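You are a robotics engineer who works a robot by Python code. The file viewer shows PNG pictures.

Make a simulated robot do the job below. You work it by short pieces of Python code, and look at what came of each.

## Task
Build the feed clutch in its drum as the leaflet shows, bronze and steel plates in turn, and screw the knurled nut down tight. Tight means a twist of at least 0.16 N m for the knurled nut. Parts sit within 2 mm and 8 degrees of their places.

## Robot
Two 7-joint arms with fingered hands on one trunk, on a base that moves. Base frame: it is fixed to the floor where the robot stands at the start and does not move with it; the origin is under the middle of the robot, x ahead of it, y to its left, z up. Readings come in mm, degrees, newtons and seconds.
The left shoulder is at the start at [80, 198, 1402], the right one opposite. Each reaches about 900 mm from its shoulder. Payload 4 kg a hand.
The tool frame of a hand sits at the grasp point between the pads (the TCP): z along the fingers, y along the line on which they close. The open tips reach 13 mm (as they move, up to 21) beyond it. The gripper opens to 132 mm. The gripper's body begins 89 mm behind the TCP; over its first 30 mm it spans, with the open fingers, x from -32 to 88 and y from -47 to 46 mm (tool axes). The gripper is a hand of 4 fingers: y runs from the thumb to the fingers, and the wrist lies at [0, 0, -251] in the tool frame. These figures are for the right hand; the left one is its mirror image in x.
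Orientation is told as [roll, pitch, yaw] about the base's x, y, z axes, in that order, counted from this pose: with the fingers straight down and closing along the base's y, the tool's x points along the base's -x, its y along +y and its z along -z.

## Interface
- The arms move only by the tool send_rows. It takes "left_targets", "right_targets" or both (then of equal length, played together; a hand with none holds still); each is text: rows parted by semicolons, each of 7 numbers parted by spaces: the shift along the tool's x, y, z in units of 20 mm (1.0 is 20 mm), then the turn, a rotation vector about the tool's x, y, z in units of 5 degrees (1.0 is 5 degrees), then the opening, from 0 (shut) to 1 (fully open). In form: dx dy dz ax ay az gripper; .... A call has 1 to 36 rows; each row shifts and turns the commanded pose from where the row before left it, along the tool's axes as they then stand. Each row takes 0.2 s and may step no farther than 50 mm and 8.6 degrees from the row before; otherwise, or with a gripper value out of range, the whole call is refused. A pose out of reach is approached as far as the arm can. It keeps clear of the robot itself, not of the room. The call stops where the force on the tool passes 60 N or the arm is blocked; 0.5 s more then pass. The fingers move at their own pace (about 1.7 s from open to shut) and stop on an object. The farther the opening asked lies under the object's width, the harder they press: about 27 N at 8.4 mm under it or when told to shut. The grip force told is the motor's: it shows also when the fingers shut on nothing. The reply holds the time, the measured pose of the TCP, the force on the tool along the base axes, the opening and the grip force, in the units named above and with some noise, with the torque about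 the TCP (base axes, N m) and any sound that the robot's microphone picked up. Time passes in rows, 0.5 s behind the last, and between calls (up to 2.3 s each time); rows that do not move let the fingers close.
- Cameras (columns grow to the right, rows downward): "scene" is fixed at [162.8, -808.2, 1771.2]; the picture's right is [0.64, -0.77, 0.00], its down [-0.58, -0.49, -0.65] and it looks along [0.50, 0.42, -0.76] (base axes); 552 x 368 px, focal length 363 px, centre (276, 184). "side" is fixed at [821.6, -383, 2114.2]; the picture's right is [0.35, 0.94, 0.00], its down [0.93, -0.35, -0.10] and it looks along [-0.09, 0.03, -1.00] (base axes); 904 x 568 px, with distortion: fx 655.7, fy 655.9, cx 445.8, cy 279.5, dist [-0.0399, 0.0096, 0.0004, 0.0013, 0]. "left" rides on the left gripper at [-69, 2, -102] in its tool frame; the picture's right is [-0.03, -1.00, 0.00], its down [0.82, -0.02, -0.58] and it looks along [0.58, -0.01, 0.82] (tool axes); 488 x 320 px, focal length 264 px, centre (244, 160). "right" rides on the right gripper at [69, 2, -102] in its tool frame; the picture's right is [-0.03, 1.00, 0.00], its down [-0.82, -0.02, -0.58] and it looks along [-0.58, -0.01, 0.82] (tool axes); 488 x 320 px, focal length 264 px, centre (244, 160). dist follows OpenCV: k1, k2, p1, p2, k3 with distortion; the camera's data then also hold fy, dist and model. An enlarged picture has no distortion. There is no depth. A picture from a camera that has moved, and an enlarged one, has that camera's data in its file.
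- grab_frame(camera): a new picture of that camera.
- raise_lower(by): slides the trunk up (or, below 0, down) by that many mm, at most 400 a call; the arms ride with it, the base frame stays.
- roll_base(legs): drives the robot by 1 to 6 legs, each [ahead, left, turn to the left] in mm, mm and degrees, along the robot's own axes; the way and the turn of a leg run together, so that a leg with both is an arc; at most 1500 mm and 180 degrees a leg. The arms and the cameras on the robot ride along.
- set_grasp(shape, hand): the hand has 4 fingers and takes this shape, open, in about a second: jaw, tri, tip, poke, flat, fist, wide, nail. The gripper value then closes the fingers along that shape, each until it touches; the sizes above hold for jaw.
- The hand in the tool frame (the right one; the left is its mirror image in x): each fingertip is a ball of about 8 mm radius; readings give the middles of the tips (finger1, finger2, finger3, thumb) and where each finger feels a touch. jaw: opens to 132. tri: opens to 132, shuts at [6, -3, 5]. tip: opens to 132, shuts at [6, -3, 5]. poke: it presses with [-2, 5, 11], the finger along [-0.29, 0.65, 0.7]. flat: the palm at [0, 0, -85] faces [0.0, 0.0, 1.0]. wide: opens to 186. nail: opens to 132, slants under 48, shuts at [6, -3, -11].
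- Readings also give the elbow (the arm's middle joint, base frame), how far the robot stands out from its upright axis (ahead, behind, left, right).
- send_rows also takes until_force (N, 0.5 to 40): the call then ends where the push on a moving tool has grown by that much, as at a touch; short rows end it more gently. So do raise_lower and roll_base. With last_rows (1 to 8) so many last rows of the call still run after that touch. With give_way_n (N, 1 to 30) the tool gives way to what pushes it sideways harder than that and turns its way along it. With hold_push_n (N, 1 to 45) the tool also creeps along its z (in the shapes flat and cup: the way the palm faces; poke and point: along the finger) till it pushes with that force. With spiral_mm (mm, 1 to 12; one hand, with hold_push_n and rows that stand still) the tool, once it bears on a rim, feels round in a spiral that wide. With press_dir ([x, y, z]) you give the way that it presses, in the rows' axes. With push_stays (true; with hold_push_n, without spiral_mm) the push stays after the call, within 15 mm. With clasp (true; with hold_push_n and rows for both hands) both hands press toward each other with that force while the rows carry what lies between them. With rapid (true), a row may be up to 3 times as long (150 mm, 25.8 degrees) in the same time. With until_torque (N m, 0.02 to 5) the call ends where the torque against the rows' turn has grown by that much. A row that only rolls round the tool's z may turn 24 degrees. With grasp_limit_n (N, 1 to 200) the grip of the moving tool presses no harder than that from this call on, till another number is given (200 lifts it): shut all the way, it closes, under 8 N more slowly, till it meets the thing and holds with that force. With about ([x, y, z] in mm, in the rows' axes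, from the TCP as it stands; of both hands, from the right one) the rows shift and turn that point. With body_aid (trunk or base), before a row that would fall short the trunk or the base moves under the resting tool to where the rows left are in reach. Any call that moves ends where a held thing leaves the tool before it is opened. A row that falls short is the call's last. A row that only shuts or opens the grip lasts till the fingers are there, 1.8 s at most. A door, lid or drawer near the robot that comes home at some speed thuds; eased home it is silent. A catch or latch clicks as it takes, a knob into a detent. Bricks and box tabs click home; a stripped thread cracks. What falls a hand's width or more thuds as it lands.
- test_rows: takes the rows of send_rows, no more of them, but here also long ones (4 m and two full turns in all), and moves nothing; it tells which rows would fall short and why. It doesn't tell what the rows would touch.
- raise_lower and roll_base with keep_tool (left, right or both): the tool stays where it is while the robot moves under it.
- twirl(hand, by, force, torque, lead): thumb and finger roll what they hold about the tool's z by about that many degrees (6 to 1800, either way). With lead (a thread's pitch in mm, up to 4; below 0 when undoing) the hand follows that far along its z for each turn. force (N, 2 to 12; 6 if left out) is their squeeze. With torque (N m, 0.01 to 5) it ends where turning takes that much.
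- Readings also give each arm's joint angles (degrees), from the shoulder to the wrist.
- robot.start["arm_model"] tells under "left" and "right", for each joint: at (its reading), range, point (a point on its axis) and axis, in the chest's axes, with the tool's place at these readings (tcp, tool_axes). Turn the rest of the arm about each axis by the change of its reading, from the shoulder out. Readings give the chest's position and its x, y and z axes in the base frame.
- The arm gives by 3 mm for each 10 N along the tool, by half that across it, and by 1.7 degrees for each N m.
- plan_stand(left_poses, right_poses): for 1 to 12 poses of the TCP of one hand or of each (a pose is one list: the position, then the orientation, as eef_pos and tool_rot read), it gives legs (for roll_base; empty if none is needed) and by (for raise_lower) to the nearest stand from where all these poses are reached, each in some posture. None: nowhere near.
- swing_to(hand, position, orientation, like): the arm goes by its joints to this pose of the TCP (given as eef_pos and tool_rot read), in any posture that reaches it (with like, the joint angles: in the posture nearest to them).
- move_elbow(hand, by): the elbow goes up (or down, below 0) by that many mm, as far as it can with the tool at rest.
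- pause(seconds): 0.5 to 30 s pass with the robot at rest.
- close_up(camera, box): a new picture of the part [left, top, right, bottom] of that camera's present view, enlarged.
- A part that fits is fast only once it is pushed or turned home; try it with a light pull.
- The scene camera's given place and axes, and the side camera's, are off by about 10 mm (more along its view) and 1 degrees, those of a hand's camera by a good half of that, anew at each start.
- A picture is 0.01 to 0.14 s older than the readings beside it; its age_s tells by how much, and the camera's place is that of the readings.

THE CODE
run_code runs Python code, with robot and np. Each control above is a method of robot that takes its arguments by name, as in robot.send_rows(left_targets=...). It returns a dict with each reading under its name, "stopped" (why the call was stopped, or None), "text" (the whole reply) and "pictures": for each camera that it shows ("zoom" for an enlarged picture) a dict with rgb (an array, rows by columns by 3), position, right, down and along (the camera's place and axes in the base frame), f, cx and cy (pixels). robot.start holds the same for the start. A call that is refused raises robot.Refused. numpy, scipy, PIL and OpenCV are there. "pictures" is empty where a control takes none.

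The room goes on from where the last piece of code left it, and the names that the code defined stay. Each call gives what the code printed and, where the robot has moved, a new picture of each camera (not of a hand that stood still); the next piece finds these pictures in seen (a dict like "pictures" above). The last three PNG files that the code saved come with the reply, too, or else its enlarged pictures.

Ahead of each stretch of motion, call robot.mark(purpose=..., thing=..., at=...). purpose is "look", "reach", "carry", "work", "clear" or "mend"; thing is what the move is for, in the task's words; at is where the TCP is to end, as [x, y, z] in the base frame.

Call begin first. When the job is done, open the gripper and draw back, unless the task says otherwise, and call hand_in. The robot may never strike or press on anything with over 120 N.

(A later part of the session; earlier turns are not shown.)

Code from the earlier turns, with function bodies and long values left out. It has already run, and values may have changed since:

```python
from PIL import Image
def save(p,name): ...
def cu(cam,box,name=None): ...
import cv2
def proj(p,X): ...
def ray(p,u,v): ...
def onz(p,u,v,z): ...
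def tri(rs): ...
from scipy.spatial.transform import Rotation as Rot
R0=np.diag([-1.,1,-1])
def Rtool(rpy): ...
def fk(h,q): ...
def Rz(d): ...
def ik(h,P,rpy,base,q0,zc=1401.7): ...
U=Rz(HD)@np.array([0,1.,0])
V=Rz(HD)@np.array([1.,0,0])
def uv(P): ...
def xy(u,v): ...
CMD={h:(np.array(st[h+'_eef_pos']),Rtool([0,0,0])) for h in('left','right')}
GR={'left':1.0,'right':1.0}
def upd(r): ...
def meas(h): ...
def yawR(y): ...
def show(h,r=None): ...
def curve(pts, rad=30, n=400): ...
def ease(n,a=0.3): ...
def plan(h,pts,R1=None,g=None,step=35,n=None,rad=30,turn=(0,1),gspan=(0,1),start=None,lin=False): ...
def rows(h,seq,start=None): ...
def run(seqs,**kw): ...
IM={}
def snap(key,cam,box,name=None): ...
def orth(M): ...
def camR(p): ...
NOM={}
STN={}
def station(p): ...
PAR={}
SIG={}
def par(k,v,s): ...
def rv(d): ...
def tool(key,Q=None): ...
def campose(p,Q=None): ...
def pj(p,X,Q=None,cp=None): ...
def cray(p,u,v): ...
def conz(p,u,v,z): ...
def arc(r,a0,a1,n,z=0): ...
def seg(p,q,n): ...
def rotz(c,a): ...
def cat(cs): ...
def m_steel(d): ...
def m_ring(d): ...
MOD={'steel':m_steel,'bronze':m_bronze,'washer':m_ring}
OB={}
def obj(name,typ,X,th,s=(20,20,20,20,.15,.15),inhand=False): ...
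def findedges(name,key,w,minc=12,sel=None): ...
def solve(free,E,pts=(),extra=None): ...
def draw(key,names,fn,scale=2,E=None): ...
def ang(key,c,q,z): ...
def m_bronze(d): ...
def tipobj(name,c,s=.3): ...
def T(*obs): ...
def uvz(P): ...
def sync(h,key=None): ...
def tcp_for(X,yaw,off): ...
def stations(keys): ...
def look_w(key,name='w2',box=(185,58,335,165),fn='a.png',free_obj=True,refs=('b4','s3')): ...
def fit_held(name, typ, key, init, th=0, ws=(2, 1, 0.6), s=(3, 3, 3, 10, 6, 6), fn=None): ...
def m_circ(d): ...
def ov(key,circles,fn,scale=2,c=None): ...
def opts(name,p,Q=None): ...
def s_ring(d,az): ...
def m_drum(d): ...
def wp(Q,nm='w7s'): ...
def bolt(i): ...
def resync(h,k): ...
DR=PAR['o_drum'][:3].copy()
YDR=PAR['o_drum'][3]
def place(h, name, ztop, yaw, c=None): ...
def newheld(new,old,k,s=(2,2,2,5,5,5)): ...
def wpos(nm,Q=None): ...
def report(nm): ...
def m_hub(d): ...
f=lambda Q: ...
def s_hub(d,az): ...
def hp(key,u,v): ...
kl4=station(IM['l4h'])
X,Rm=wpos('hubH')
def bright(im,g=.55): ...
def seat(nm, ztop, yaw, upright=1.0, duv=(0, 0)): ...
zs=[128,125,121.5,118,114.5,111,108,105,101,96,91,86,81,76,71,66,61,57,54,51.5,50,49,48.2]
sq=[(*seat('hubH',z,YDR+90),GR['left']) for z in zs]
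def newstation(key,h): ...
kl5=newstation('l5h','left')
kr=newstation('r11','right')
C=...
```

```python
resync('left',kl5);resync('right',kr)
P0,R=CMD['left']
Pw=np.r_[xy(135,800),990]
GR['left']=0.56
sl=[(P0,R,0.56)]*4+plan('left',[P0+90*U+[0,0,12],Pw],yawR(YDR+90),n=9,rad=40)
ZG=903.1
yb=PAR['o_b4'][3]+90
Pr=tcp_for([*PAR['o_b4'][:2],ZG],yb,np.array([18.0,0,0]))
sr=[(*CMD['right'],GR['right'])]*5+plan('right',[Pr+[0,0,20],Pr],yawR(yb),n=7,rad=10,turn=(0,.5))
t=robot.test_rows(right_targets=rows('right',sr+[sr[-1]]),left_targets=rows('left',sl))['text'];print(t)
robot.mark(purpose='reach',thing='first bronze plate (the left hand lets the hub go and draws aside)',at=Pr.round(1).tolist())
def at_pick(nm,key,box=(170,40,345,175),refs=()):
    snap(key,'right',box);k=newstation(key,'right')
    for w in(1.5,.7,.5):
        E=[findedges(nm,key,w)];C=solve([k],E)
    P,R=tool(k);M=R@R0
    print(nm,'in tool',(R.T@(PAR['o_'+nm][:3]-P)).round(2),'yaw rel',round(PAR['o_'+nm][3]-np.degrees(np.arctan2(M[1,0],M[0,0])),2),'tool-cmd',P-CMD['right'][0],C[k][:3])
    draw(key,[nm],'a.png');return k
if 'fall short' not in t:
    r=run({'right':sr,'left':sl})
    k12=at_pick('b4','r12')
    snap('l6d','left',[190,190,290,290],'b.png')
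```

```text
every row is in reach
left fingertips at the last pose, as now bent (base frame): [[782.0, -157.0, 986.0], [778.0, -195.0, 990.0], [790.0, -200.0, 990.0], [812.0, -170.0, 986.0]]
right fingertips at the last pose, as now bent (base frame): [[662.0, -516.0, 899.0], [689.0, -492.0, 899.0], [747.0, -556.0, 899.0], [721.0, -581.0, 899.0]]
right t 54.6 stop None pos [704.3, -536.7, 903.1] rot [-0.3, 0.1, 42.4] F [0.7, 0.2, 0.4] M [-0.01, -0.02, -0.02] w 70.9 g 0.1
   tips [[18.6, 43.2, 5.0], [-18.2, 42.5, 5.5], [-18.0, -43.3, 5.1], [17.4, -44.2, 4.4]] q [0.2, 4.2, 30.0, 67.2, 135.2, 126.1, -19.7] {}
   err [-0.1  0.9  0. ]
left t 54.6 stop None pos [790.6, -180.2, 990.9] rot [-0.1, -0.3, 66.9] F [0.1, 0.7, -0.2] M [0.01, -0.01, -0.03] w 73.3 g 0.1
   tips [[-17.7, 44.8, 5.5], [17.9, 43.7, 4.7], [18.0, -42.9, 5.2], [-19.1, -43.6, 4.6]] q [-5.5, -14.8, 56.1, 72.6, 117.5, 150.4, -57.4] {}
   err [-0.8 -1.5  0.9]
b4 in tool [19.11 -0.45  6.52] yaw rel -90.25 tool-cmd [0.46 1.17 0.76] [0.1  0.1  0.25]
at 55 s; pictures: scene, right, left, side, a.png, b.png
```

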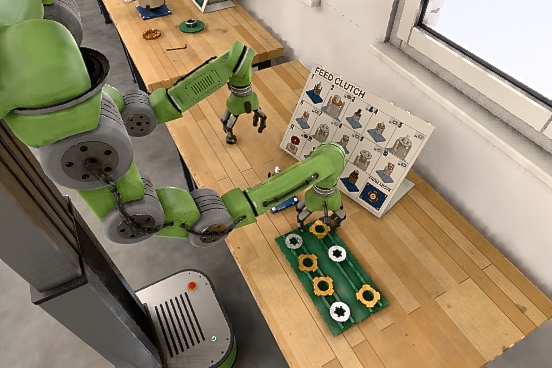

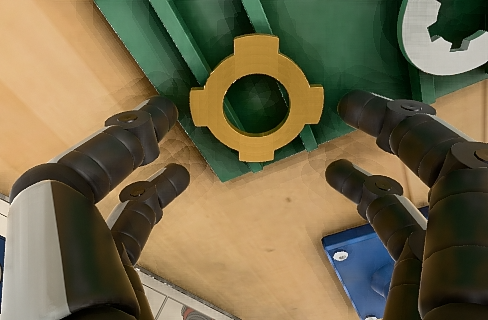

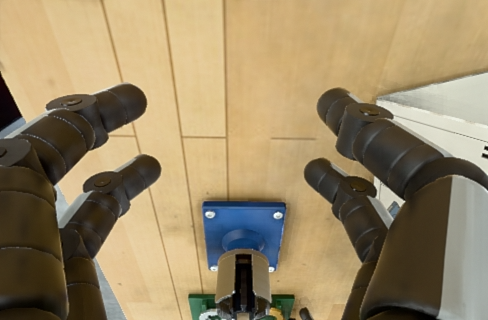

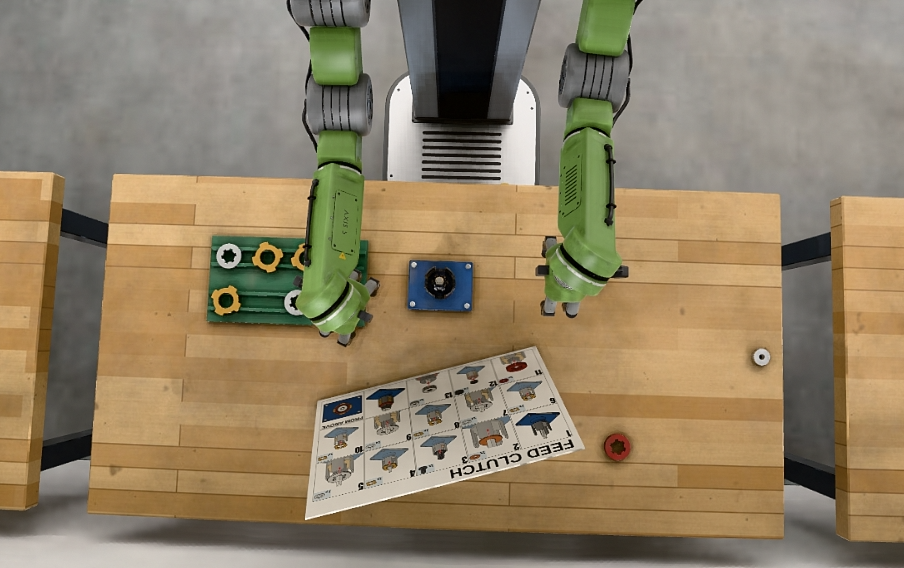

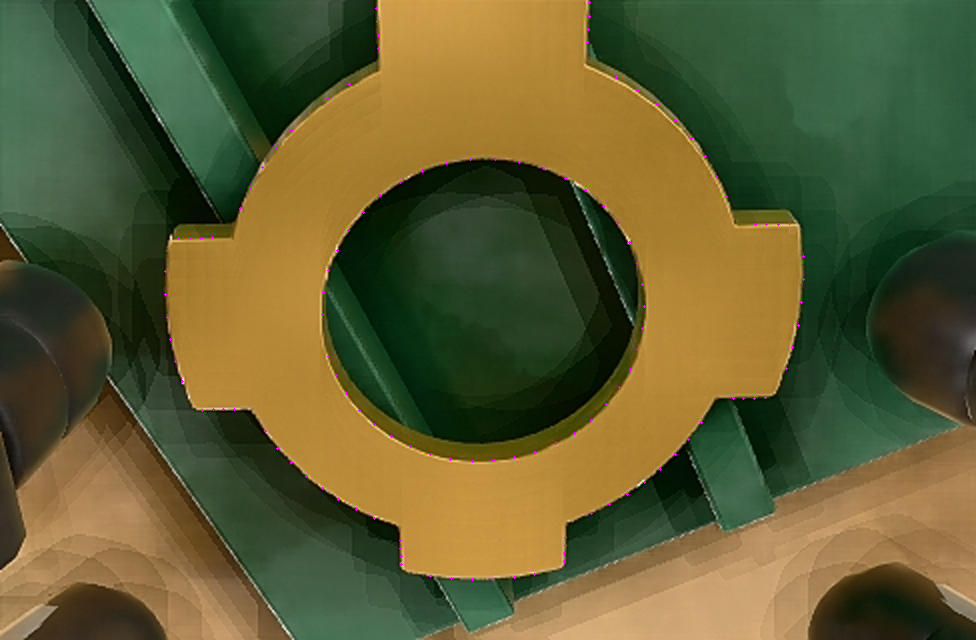

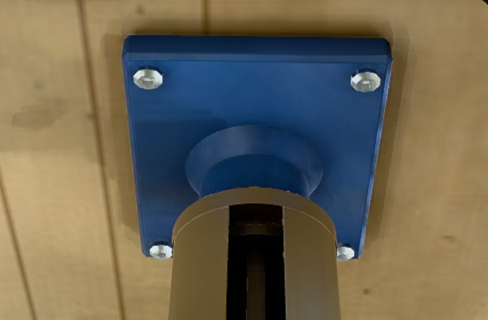

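```python
def grip_lift(nm,k,yaw,gclose,lim=5,lift=(2,7,15,24,30),off=18.0,z=None):
    resync('right',k);R=yawR(yaw)
    P=tcp_for([*PAR['o_'+nm][:2],z or ZG],yaw,np.array([off,0,0]))
    sq=[(P,R,GR['right'])]*2+[(P,R,gclose)]*4+[(P+[0,0,dz],R,gclose) for dz in lift]
    return run({'right':sq},grasp_limit_n=lim)
robot.mark(purpose='carry',thing='first bronze plate',at=(CMD['right'][0]+[0,0,30]).round(1).tolist())
r=grip_lift('b4',k12,yb,0.382,z=903.3)
snap('r13','right',[170,25,345,175]);fit_held('b4h','bronze','r13',[18,0,6],s=(3,3,3,3,5,5),ws=(1.5,.8,.5),fn='a.png');
```

```text
right t 58.0 stop None pos [703.4, -537.4, 932.9] rot [0.4, 0.1, 41.9] F [-0.8, -0.1, -2.0] M [0.04, 0.01, 0.0] w 50.6 g 1.3
   tips [[18.2, 35.8, 5.2], [-17.8, 31.9, 5.0], [-18.1, -30.2, 4.9], [18.0, -35.0, 5.5]] q [0.5, 3.1, 34.8, 67.5, 130.6, 133.7, -24.4] {'right_touch': [[19.6, 30.3, 6.6], None, None, [19.7, -27.8, 6.1]]}
   err [-1.   0.2 -0.4]
b4h in tool [18.5   0.62  6.26] yaw 0.28 tilt [-0.3 -0.3] +- [0.17 0.08 0.43 0.24 0.63 0.76] n 115
at 58 s; pictures: scene, right, side, a.png
```

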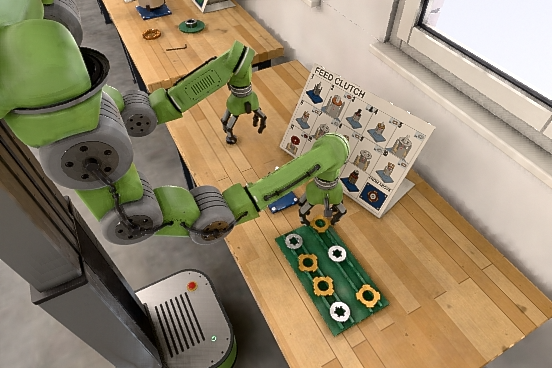

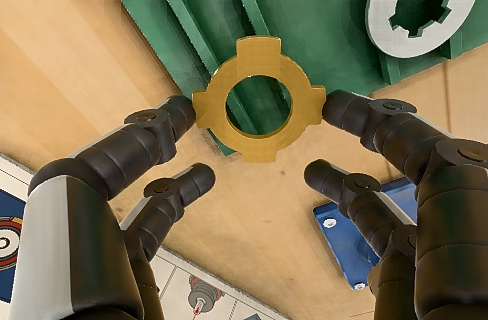

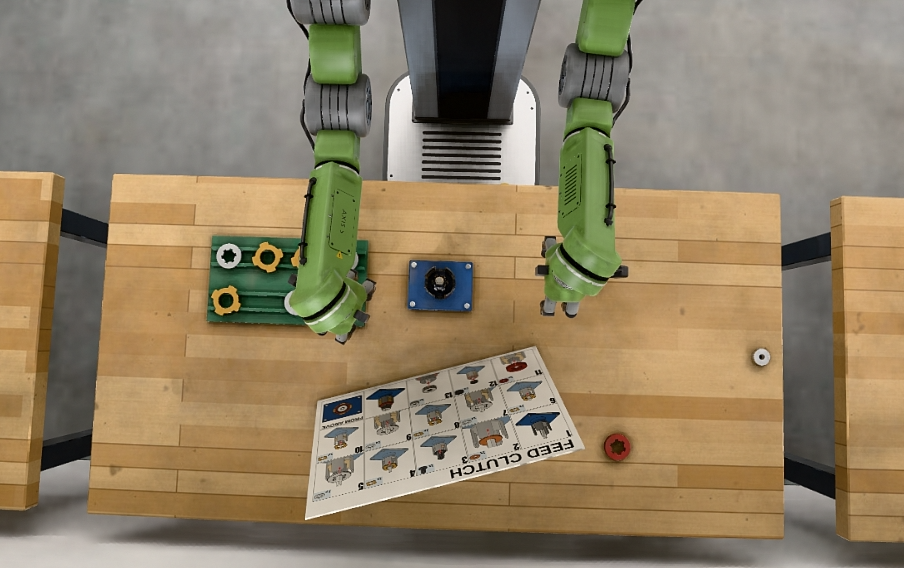

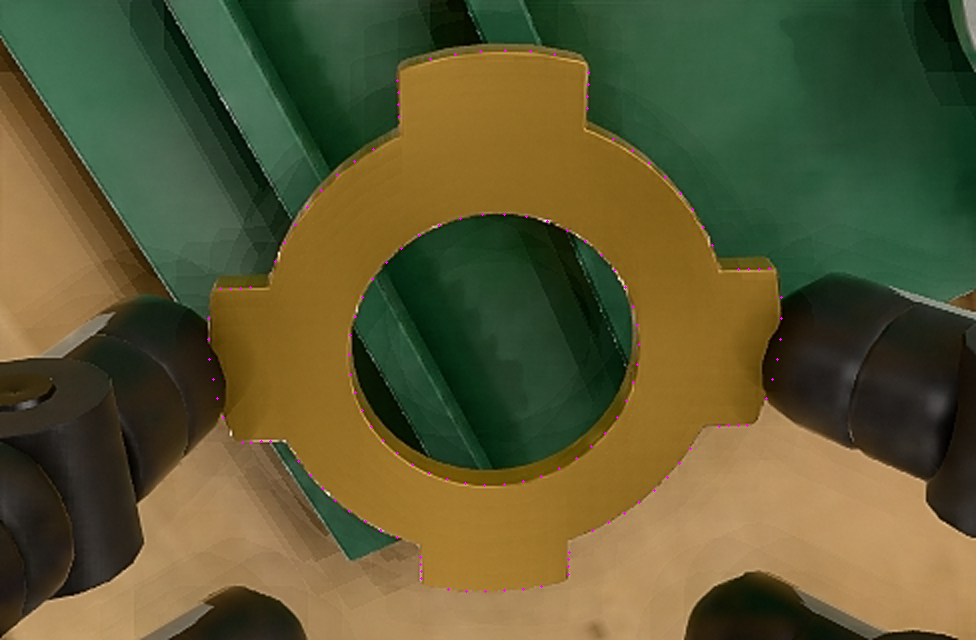

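```python
def carry(nm,yaw,zstop=59,h='right',zover=93,side=-1,step=30,**kw):
    P2,R=seat(nm,zstop,yaw,upright=0);P1,_=seat(nm,zover,yaw,upright=0)
    P0=CMD[h][0]
    d=P1-P0;d[2]=0;L=np.linalg.norm(d);e=d/L
    a=P0+e*max(20,min(60,L-110));a[2]=P1[2]
    sq=plan(h,[a,P1],R,rad=60,step=step,turn=(0.05,.9))
    sq+=plan(h,[P2],R,n=5,start=sq[-1][:2])
    t=robot.test_rows(**{h+'_targets':rows(h,sq)})['text'];print(len(sq),t.split('\n')[0])
    if 'fall short' in t: return None
    return run({h:sq},**kw)
def m_hubtop(d): return cat([arc(d[0],60*k+14,60*k+46,5) for k in range(6)])
def at_drum(nm,old,key,others=(),box=(165,15,350,175),sbox=(255,150,300,200),ws=(1.2,.7,.45),scene=True,h='right'):
    snap(key,h,box);k=newstation(key,h);snap(key+'s','scene',sbox);snap(key+'d',h,[box[0]+10,0,box[2]-10,100])
    newheld(nm,old,k,(2,2,2,4,5,5))
    for w in(1.5,.7):
        E=[findedges(nm,key,w)];solve(['o_'+nm],E)
    for w in ws:
        E=[findedges(nm,key,min(w,.5)),findedges('drum',key,w,8),findedges('drum',key+'d',w,8)]+[findedges(o,key,w*.8,6) for o in others]
        if scene: E.append(findedges(nm,key+'s',w*.8))
        C=solve([k,'o_'+nm],E)
    report(nm);print('tool-cmd',tool(k)[0]-CMD[h][0],'+-',C[k][:3],C['o_'+nm])
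    Image.fromarray(bright(np.hstack([draw(key,[nm,'drum',*others],None),cv2.resize(draw(key+'s',[nm,'drum'],None),(960,640))]),.7)).save('a.png')
    return k
robot.mark(purpose='carry',thing='first bronze plate',at=seat('b4h',14,YDR+90)[0].round(1).tolist())
r=carry('b4h',YDR+90)
if r:
    obj('hubD','hub2',DR+[0,0,48.8],YDR+90,(.3,.3,.6,2,.3,.3))
    k14=at_drum('b4i','b4h','r14')
```

```text
16 every row is in reach
right t 61.9 stop None pos [729.7, -351.4, 988.5] rot [-0.1, -0.1, 66.6] F [0.1, -0.7, -0.7] M [0.0, 0.0, 0.01] w 51.6 g 0.3
   tips [[17.7, 36.1, 4.8], [-18.7, 32.9, 5.1], [-17.7, -30.8, 5.2], [18.3, -35.0, 5.2]] q [-24.1, -1.5, 46.5, 68.9, 118.1, 150.1, -36.9] {'right_touch': [[18.6, 29.3, 5.7], None, None, [18.9, -28.0, 5.8]]}
   err [ 0.2  0.4 -0.5]
Traceback (most recent call last):
  File "code31", line 4, in opts
    if o['t'] not in SIL: return _opts2(name,p,Q)
                                 ~~~~~~^^^^^^^^^^
  File "code16", line 10, in opts
    if o['t']!='tip': return _opts(name,p,Q)
                             ~~~~~^^^^^^^^^^
  File "code15", line 69, in opts
    P,Rt=tool(station(p),Q);M=Rt@R0;X=X@M.T+P;T=T@M.T
              ~~~~~~~^^^
  File "code15", line 12, in station
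    Rc=camR(p)@NOM[h][1].T;R=orth(Rc+p['R'])
               ~~~^^^
KeyError: 'scene'
at 62 s; pictures: scene, right, side, 153_zoom.png, 154_zoom.png, 155_zoom.png
```

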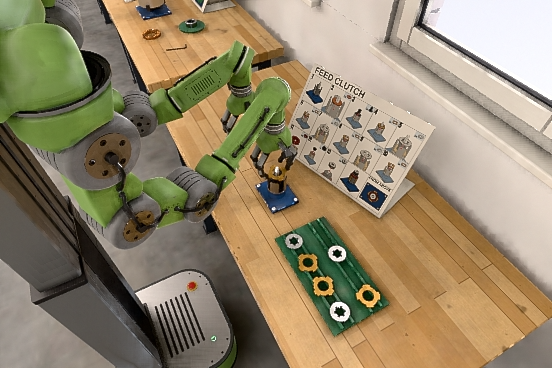

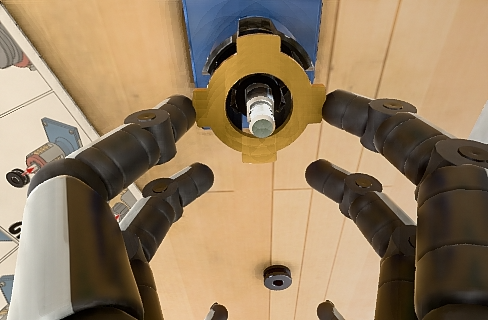

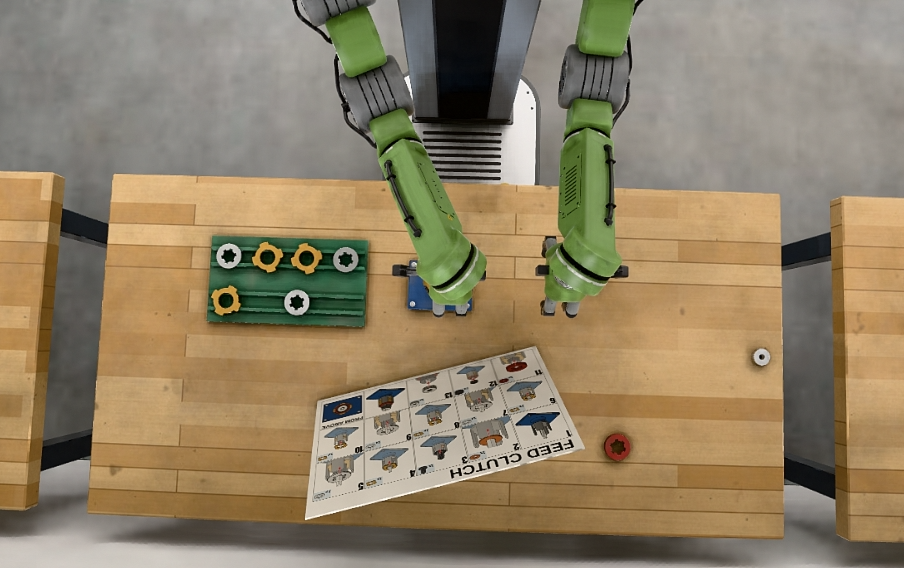

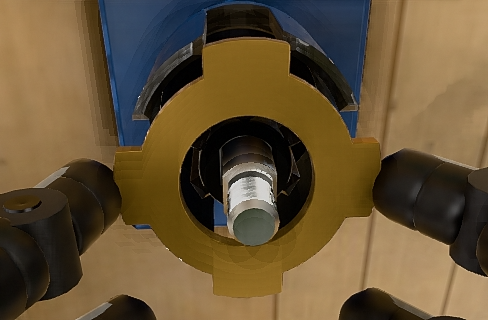

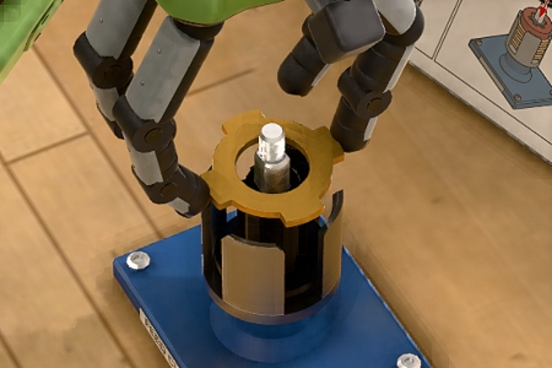

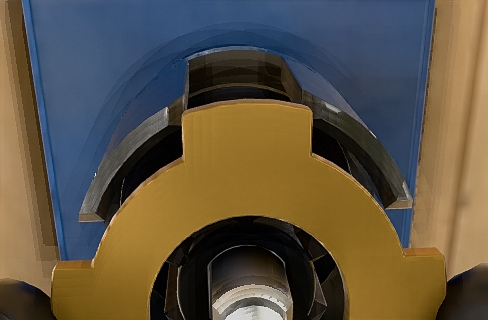

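```python
def _opts(name,p,Q=None):
    Q=Q or PAR;o=OB[name];X,T_=MOD[o['t']](Q['d_'+o['t']]);d=Q['o_'+name]
    R=rv([d[4],d[5],0])@Rz(d[3]);X=X@R.T+d[:3];T_=T_@R.T
    if o['in']:
        P,Rt=tool(o.get('stn') or station(p),Q);M=Rt@R0;X=X@M.T+P;T_=T_@M.T
    return X,T_
_solve=solve
def solve(free,E,pts=(),extra=None):
    # a held part seen by a fixed camera also depends on its hand's station
    ex=list(extra or []);E2=[]
    for e in E:
        p=IM[e['key']];o=OB[e['name']]
        if o['in'] and o.get('stn') and (p['cam'] not in NOM or station(p)!=o['stn']):
            def f(Q,e=e,p=p):
                r=((pj(p,opts(e['name'],p,Q)[0][e['idx']],Q)-e['q'])*e['n']).sum(1)/e['sig']
                return .5*np.sign(r)*np.sqrt(np.log1p(r*r))
            ex.append(({'o_'+e['name'],'d_'+o['t'],o['stn'],'c_'+p['cam']},f))
        else: E2.append(e)
    return _solve(free,E2,pts,ex)
k14=at_drum('b4i','b4h','r14')
```

```text
b4i in tool [19.05  0.7   6.73] vs drum u,v,z [ 0.04  0.31 58.78] yaw vs drum 89.74 tilt u,v [-3.3 -0.4]
tool-cmd [0.68 0.35 0.25] +- [0.07 0.09 0.22] [0.13 0.06 0.26 0.22 0.45 0.39]
at 62 s; pictures: a.png
```

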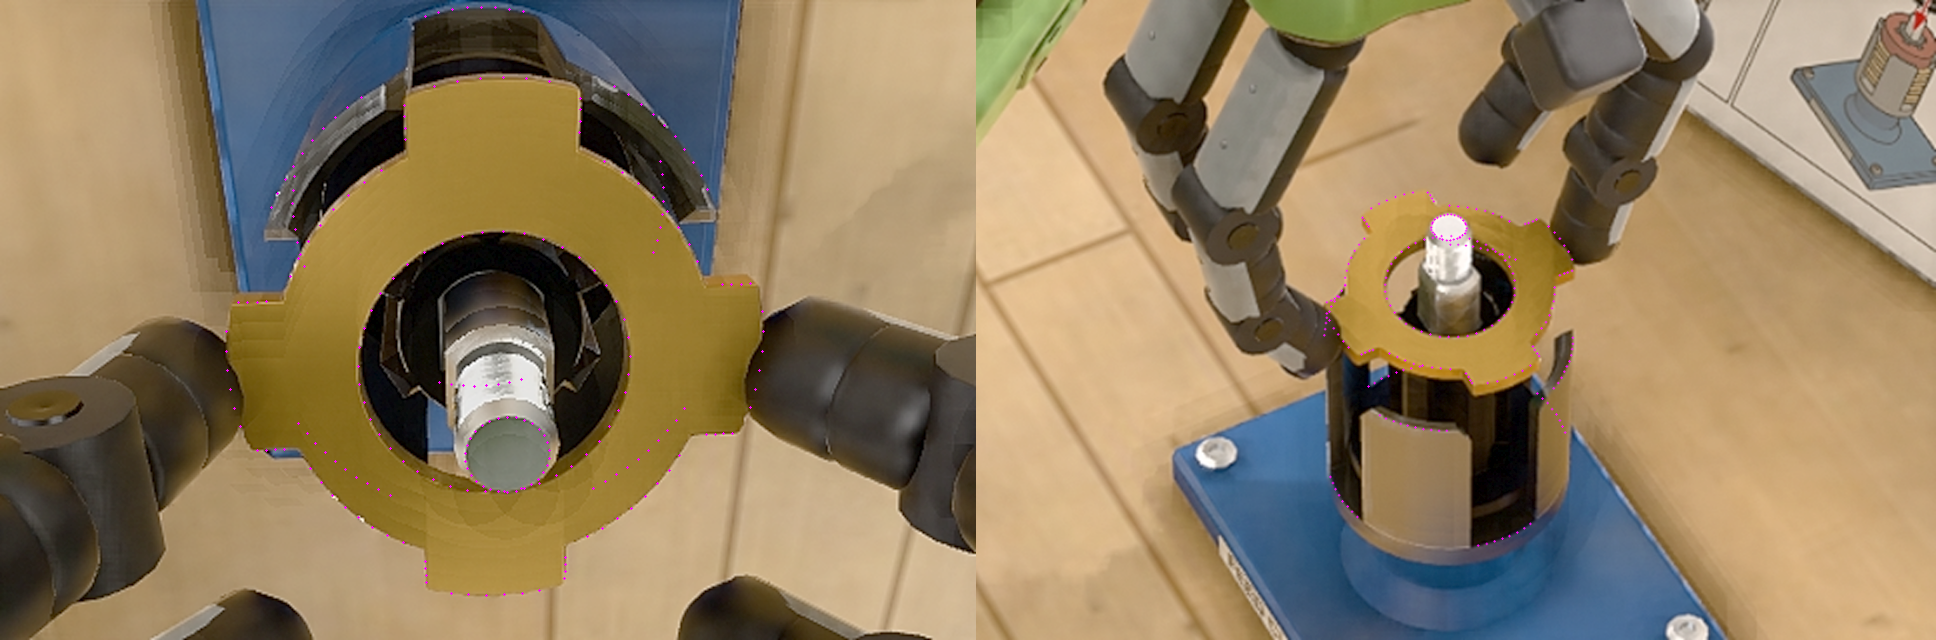

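```python
def insert(nm,k,yaw,zend,h='right',uf=3,up=1.0):
    resync(h,k);z0=wpos(nm)[0][2]-DR[2]
    zs=[z0-2.5,z0-6];z=z0-6
    while z-zend>7: z-=(3.5 if z>38 else 5);zs.append(z)
    zs+=[zend+(z-zend)*.4,zend]
    sq=[(*seat(nm,z,yaw,upright=up*min(1,(i+1)/2)),GR[h]) for i,z in enumerate(zs)]
    return run({h:sq},until_force=uf)
r=insert('b4i',k14,YDR+90,13.5)
snap('r15','right',[150,5,360,190],'a.png');snap('s15','scene',[255,155,300,205],'b.png');snap('l15','left',[205,240,280,320],'c.png');
```

```text
right t 64.8 stop None pos [728.2, -351.0, 943.2] rot [0.6, 3.1, 67.0] F [0.1, -1.0, -0.9] M [0.02, 0.0, -0.01] w 51.6 g 2.1
   tips [[18.1, 34.8, 5.0], [-18.0, 31.9, 4.6], [-17.2, -30.7, 5.1], [18.3, -35.0, 5.2]] q [-25.7, 2.0, 37.0, 68.6, 122.7, 140.8, -29.1] {'right_touch': [[19.4, 28.5, 5.7], None, None, [18.4, -28.7, 5.3]]}
   err [-1.8  0.   0.3]
at 65 s; pictures: scene, right, side, a.png, b.png, c.png
```

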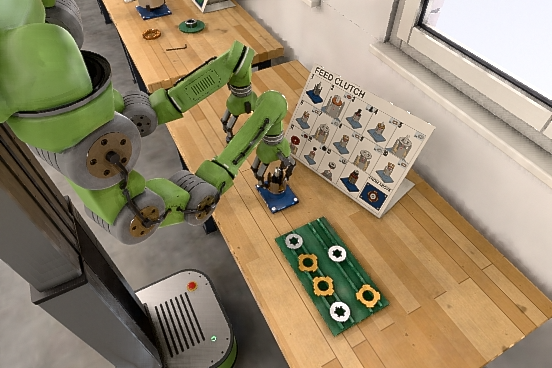

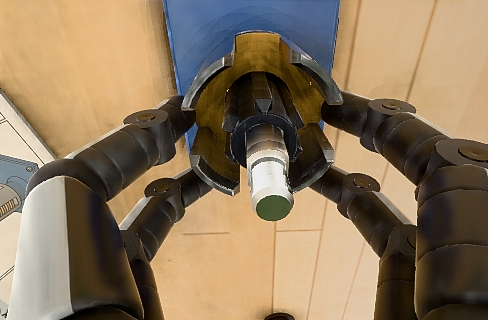

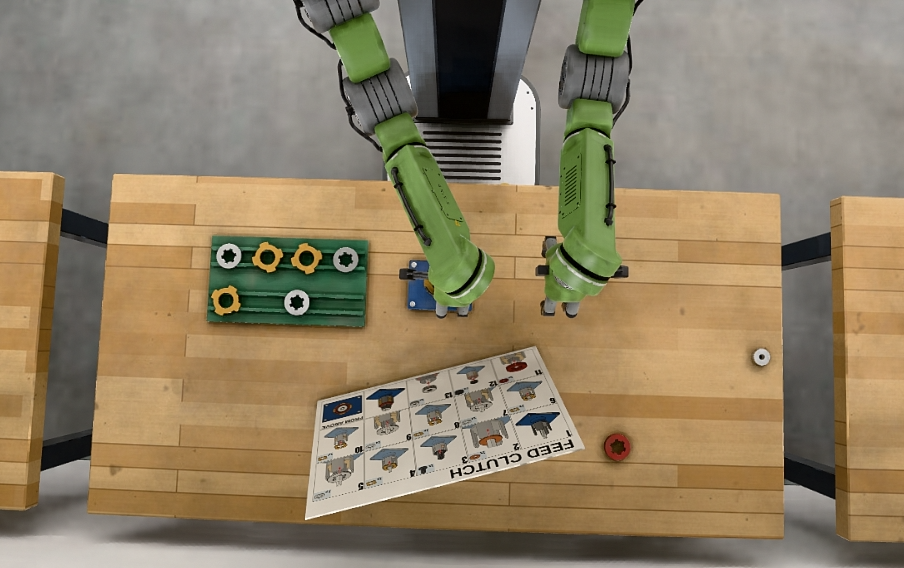

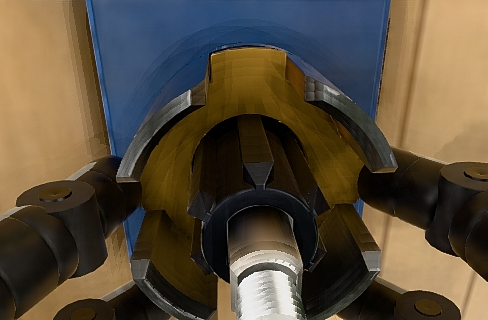

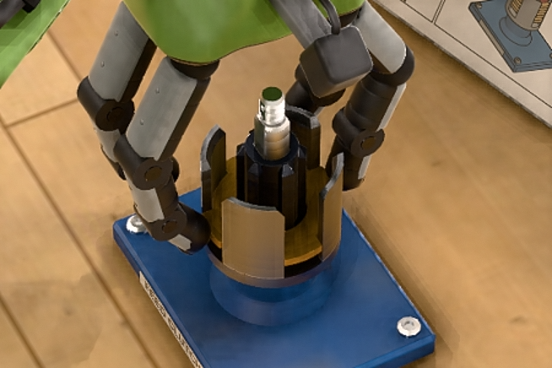

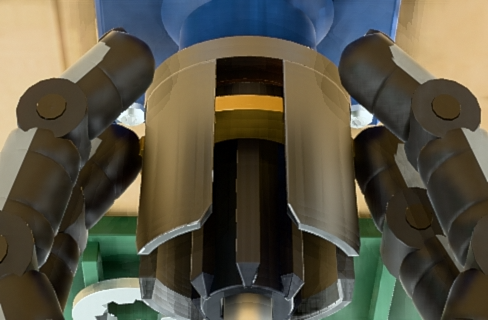

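```python
k15=newstation('r15','right');snap('l15b','left',[195,195,295,275]);kl6=newstation('l15','left')
SIG['o_hubD'][3]=3
for w in(1.2,.7,.45):
    E=[findedges('drum','r15',w,6),findedges('hubD','r15',w*.7,3),findedges('hubD','r14',w*.7,3),findedges('drum','l15',w,6),findedges('hubD','l15',w*.7,3),findedges('hubD','s15',w*.7,3)]
    C=solve([k15,kl6,'o_hubD'],E)
print('hub',PAR['o_hubD']-np.r_[DR,YDR+90,0,0],C['o_hubD'],tool(k15)[0]-CMD['right'][0])
Image.fromarray(bright(np.hstack([draw('r15',['hubD','drum'],None),draw('l15',['hubD','drum'],None)]))).save('b.png')
def leave_to(nm,yaw,gopen,z=903.6,off=18.0,k=None,gout=0.55,Rt=None,mk=None):
    if k is not None: resync('right',k)
    P0,R=CMD['right'];Rt=yawR(yaw) if Rt is None else Rt
    Pr=np.array([*PAR['o_'+nm][:2],z-5])-Rt@np.array([off,0,5])
    e=(R@np.array([1.,0,0]));e[2]=0;e/=np.linalg.norm(e)
    g0=GR['right'];GR['right']=gout
    L=np.linalg.norm((Pr-P0)[:2]);t0=min(.5,85/(L+70))
    a=P0+e*80;a[2]=max(P0[2],955)+5
    sq=[(P0,R,gout)]*2+plan('right',[a,Pr+[0,0,48],Pr],Rt,g=gopen,rad=42,turn=(t0,.88),gspan=(t0,t0+.01),step=32)
    GR['right']=g0
    t=robot.test_rows(right_targets=rows('right',sq))['text'];print(len(sq),t.split('\n')[0])
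    if 'fall short' in t: return None
    robot.mark(purpose='reach',thing=mk,at=Pr.round(1).tolist())
    return run({'right':sq})
HY=PAR['o_hubD'][3]
ys=(PAR['o_s2'][3]+(YDR+90)-HY)%60;print(ys)
r=leave_to('s2',ys,0.45,k=k15,mk='first steel plate')
if r:
    k16=at_pick('s2','r16');snap('l16','left',[205,240,280,320],'c.png')
```

```text
hub [-0.16 -0.09 48.59 -0.02  0.2  -0.1 ] [0.07 0.08 0.1  0.38 0.16 0.14] [-0.41  0.46 -0.07]
47.24528592453056
12 every row is in reach
right t 68.5 stop None pos [626.4, -505.1, 903.0] rot [0.0, -0.1, 47.6] F [0.4, -0.4, 0.6] M [0.0, 0.0, 0.0] w 59.2 g 0.0
   tips [[18.4, 37.0, 5.3], [-18.0, 36.1, 4.9], [-17.8, -36.5, 5.5], [17.5, -38.2, 5.0]] q [0.6, -13.9, 35.7, 84.0, 130.6, 133.8, -30.2] {}
   err [ 0.6 -1.2 -0.6]
s2 in tool [17.61  1.15  6.02] yaw rel -60.4 tool-cmd [ 0.49 -0.99 -0.16] [0.09 0.11 0.26]
at 69 s; pictures: scene, right, side, b.png, a.png, c.png
```

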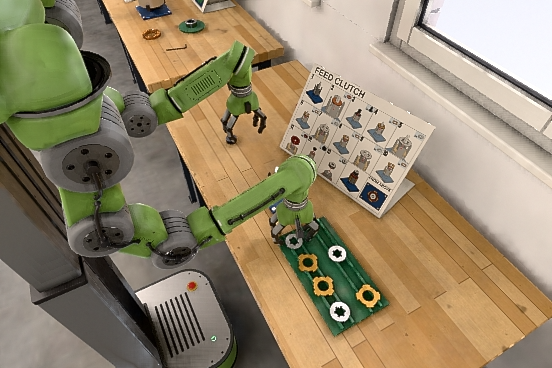

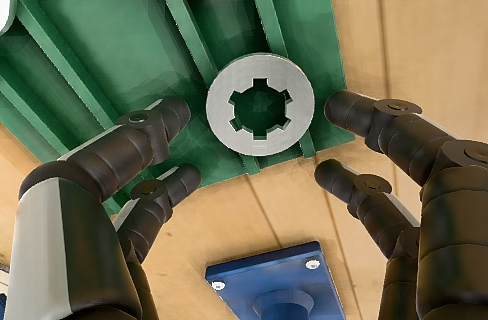

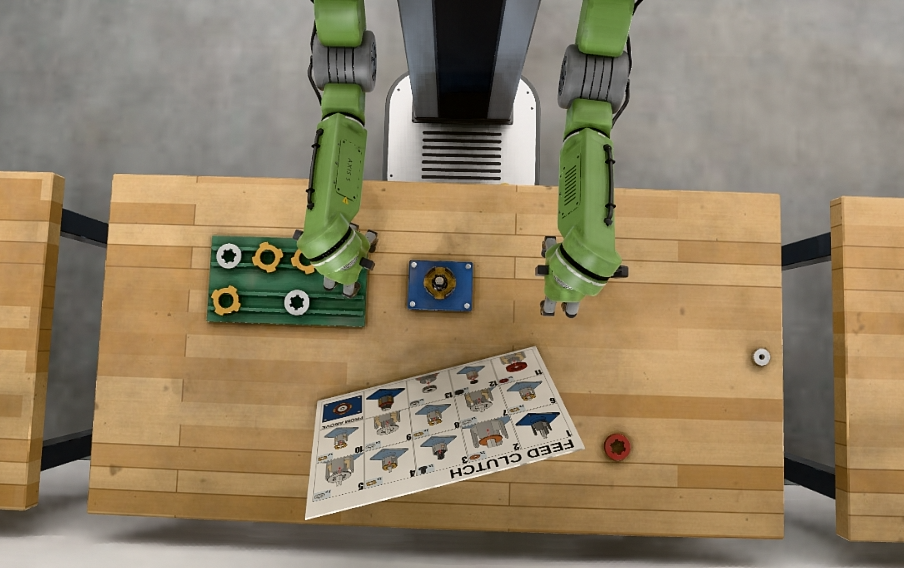

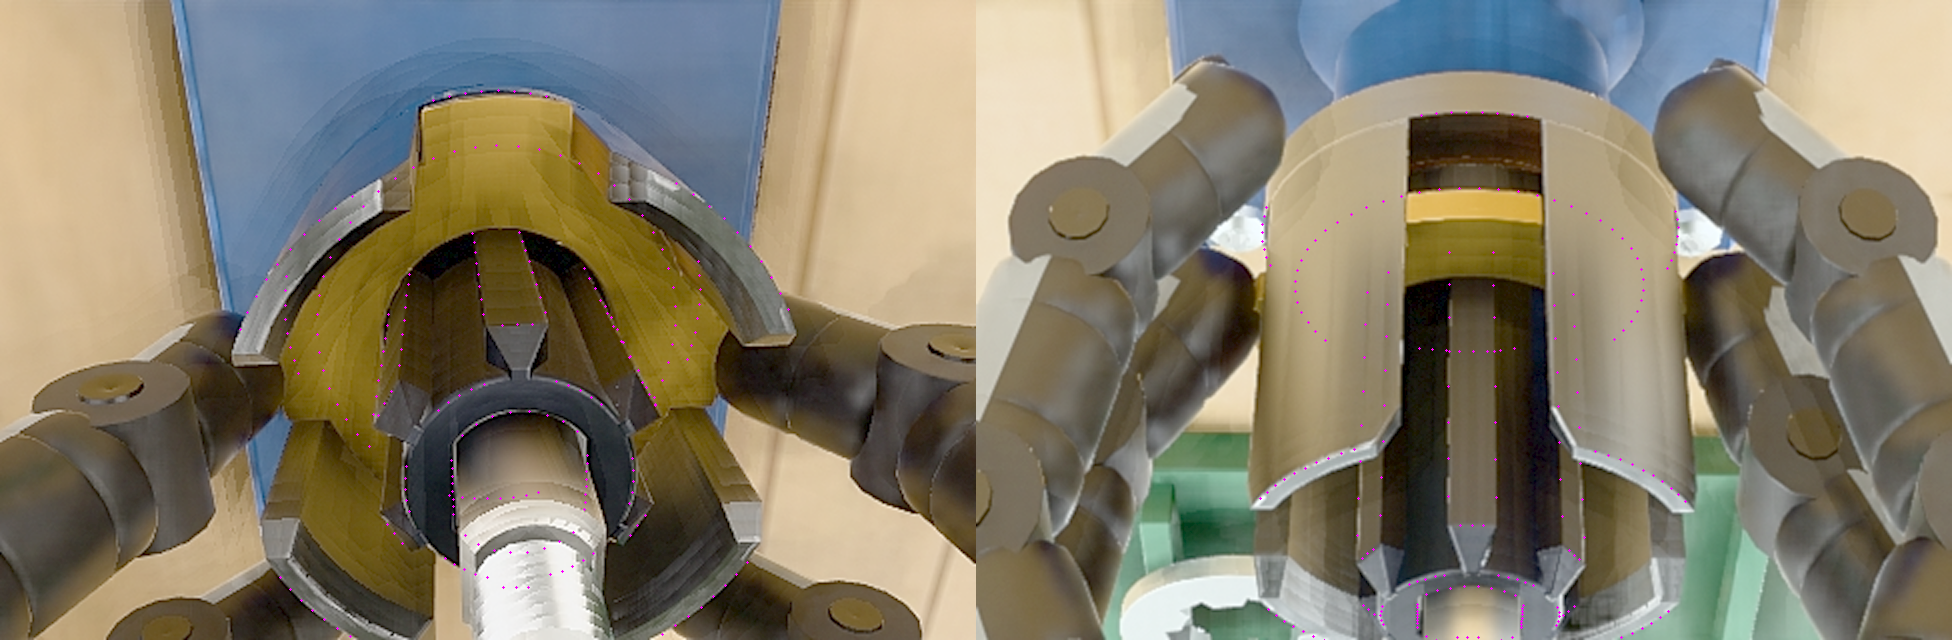

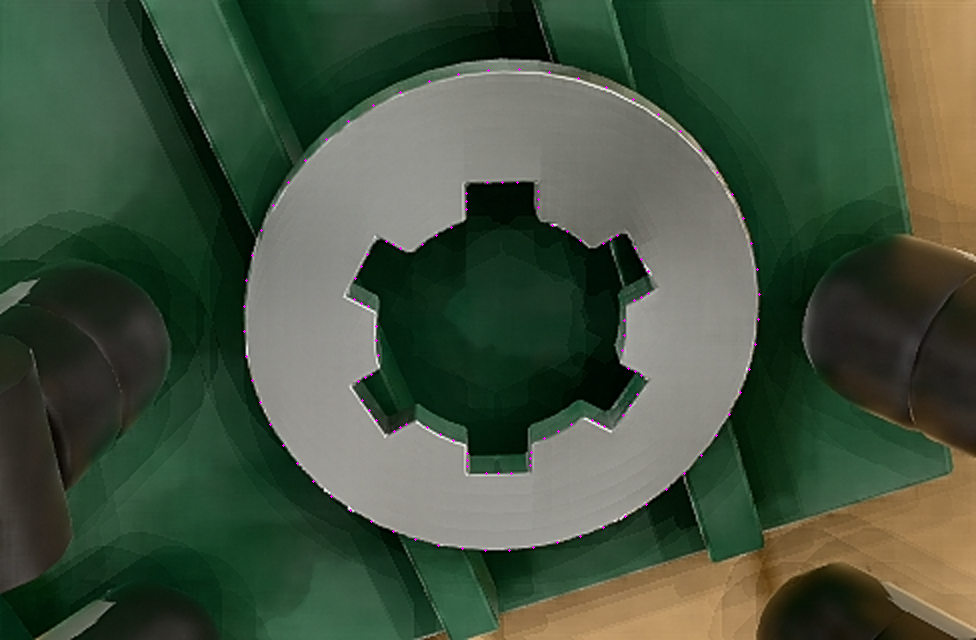

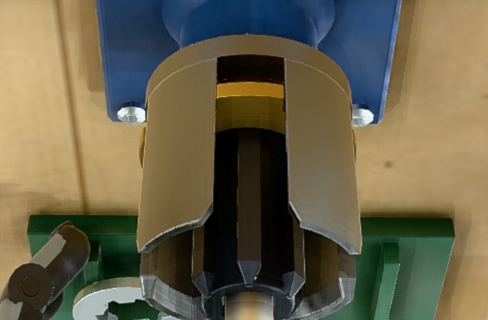

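```python
def pick_carry(nm,k,yaw,gclose,ydrum,mk,off=17.8,z=903.3,lim=5,Rt=None,zstop=59):
    resync('right',k);R=yawR(yaw) if Rt is None else Rt
    P=np.array([*PAR['o_'+nm][:2],z-5])-R@np.array([off,0,5])
    M=R@R0;d=PAR['o_'+nm];Rl=M.T@Rz(d[3])
    # the part's pose in the level frame that rides with the tool
    th=np.degrees(np.arctan2(Rl[1,0],Rl[0,0]));tl=np.degrees(Rot.from_matrix(Rl@Rz(-th)).as_rotvec())
    OB[nm+'h']={'t':OB[nm]['t'],'in':True};par('o_'+nm+'h',[*(M.T@(d[:3]-P)),th,tl[0],tl[1]],1)
    yaw2=d[3]+(ydrum-yaw)
    robot.mark(purpose='reach',thing=mk+' (close on it)',at=P.round(1).tolist())
    r=run({'right':[(P,R,GR['right'])]*2+[(P,R,gclose)]*3},grasp_limit_n=lim)
    tc=r.get('right_touch')
    if not tc or tc[0] is None or tc[3] is None: print('NO GRIP');return None,yaw2
    P2,R2=seat(nm+'h',zstop,yaw2);P1,_=seat(nm+'h',93,yaw2)
    e=P1-P;e[2]=0;L=np.linalg.norm(e);e/=L
    a=P+e*max(30,min(110,L-100));a[2]=P1[2]
    sq=[(P+[0,0,dz],R,gclose) for dz in(2,7)]
    sq+=plan('right',[P+[0,0,45],a,P1],R2,rad=55,step=34,turn=(0.1,.92),start=sq[-1][:2])
    sq+=plan('right',[P2],R2,n=4,start=sq[-1][:2])
    t=robot.test_rows(right_targets=rows('right',sq))['text'];print(len(sq),t.split('\n')[0])
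    if 'fall short' in t: return None,yaw2
    robot.mark(purpose='carry',thing=mk,at=P2.round(1).tolist())
    return run({'right':sq}),yaw2
r,y2=pick_carry('s2',k16,ys,0.292,YDR+90,'first steel plate')
if r: k17=at_drum('s2i','s2h','r17',others=('hubD',));print(y2-YDR)
```

```text
right t 70.6 stop None pos [625.9, -503.2, 904.6] rot [-0.2, 0.0, 47.1] F [0.1, 0.1, 0.7] M [0.01, -0.01, 0.0] w 38.6 g 2.4
   tips [[17.8, 29.6, 5.3], [-17.3, 20.8, 3.7], [-17.9, -23.0, 3.8], [18.2, -29.3, 5.1]] q [0.6, -14.1, 35.8, 84.3, 130.4, 134.1, -29.8] {'right_touch': [[17.2, 23.7, 5.6], None, None, [18.0, -22.6, 4.5]]}
   err [0.2 0.8 1.3]
16 every row is in reach
right t 74.3 stop None pos [728.5, -352.0, 988.5] rot [-0.1, 0.3, 66.9] F [0.8, 0.0, -0.2] M [0.01, 0.06, -0.02] w 38.7 g 4.1
   tips [[17.8, 29.6, 5.3], [-17.8, 22.0, 4.2], [-17.7, -23.7, 4.9], [18.2, -29.3, 5.1]] q [-24.3, -1.0, 45.0, 70.0, 117.0, 151.0, -37.9] {'right_touch': [[17.2, 24.2, 4.4], None, None, [18.1, -22.7, 5.0]]}
   err [-0.1  0.1 -0.2]
s2i in tool [17.02  0.68  7.25] vs drum u,v,z [ 1.29  0.02 57.09] yaw vs drum 29.97 tilt u,v [0.3 0.6]
tool-cmd [ 0.92  0.2  -0.65] +- [0.06 0.09 0.22] [0.13 0.07 0.27 0.37 0.51 0.39]
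29.980710044961164
at 74 s; pictures: scene, right, side, a.png
```

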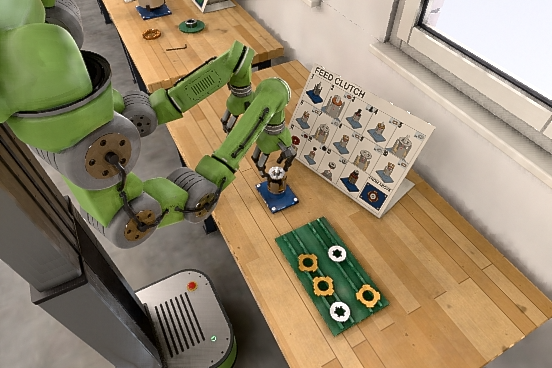

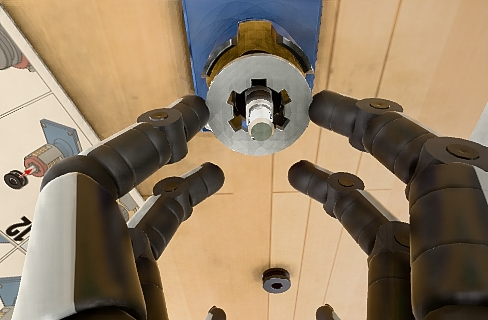

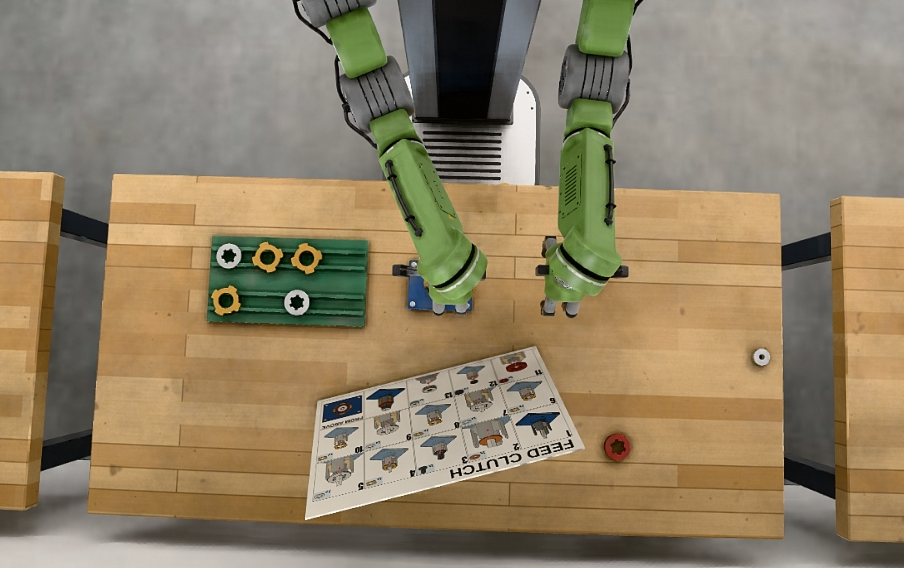

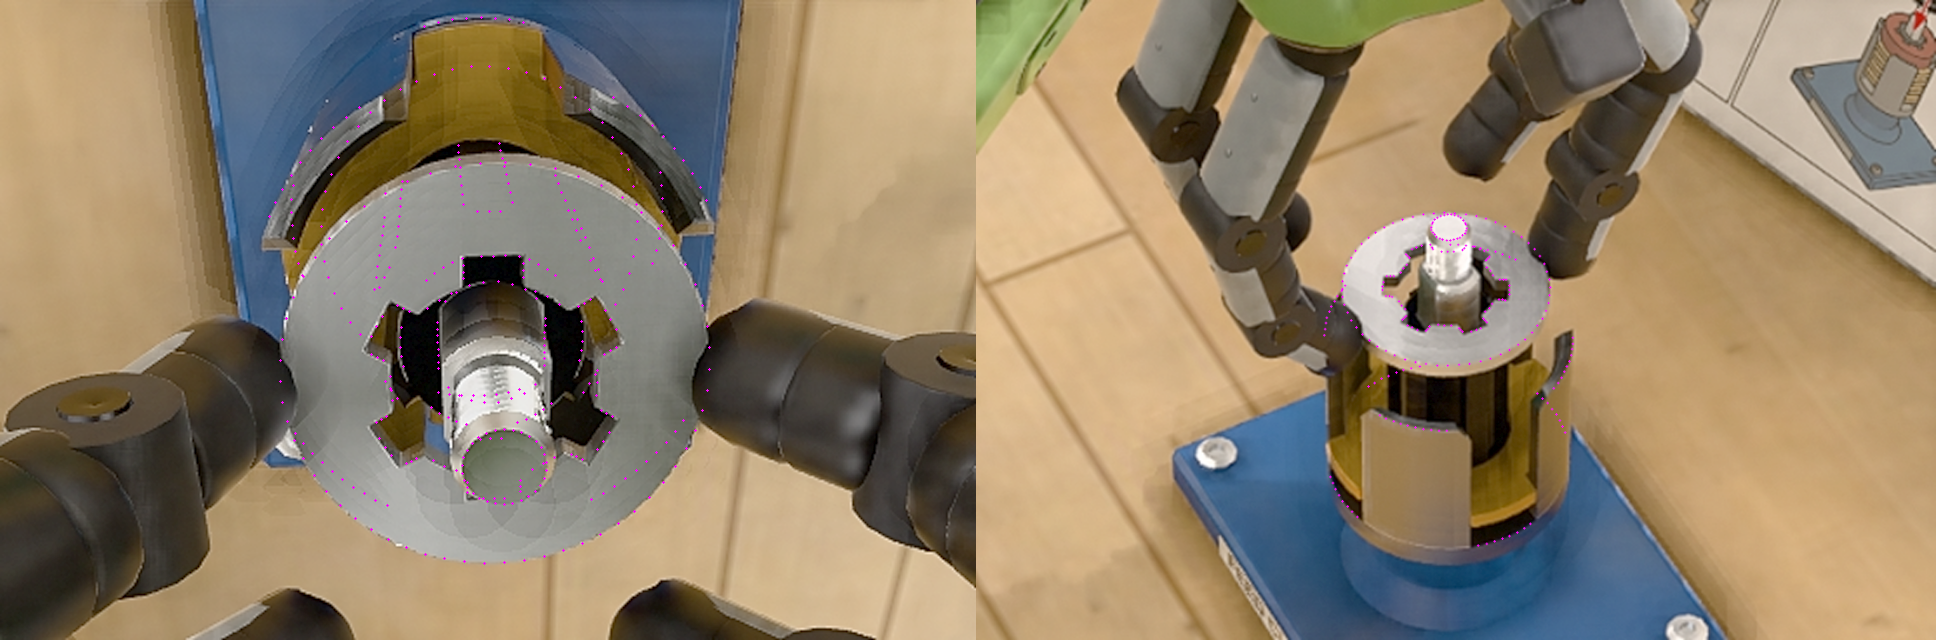

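```python
r=insert('s2i',k17,HY-60,23)
snap('r18','right',[150,5,360,190],'a.png');snap('s18','scene',[255,155,300,205],'b.png');snap('l18','left',[205,240,280,320],'c.png');
```

```text
right t 76.8 stop None pos [728.4, -353.1, 953.4] rot [-0.6, 0.2, 66.9] F [0.5, 0.0, 0.3] M [0.03, 0.0, -0.02] w 39.6 g 3.0
   tips [[17.8, 29.6, 5.3], [-17.9, 23.0, 3.4], [-17.8, -25.2, 3.6], [17.9, -28.3, 6.1]] q [-24.2, 0.5, 36.6, 73.4, 124.1, 142.0, -30.7] {'right_touch': [[17.5, 23.8, 6.7], None, None, [18.0, -23.3, 6.1]]}
   err [-0.5  0.  -0.6]
at 77 s; pictures: scene, right, side, a.png, b.png, c.png
```

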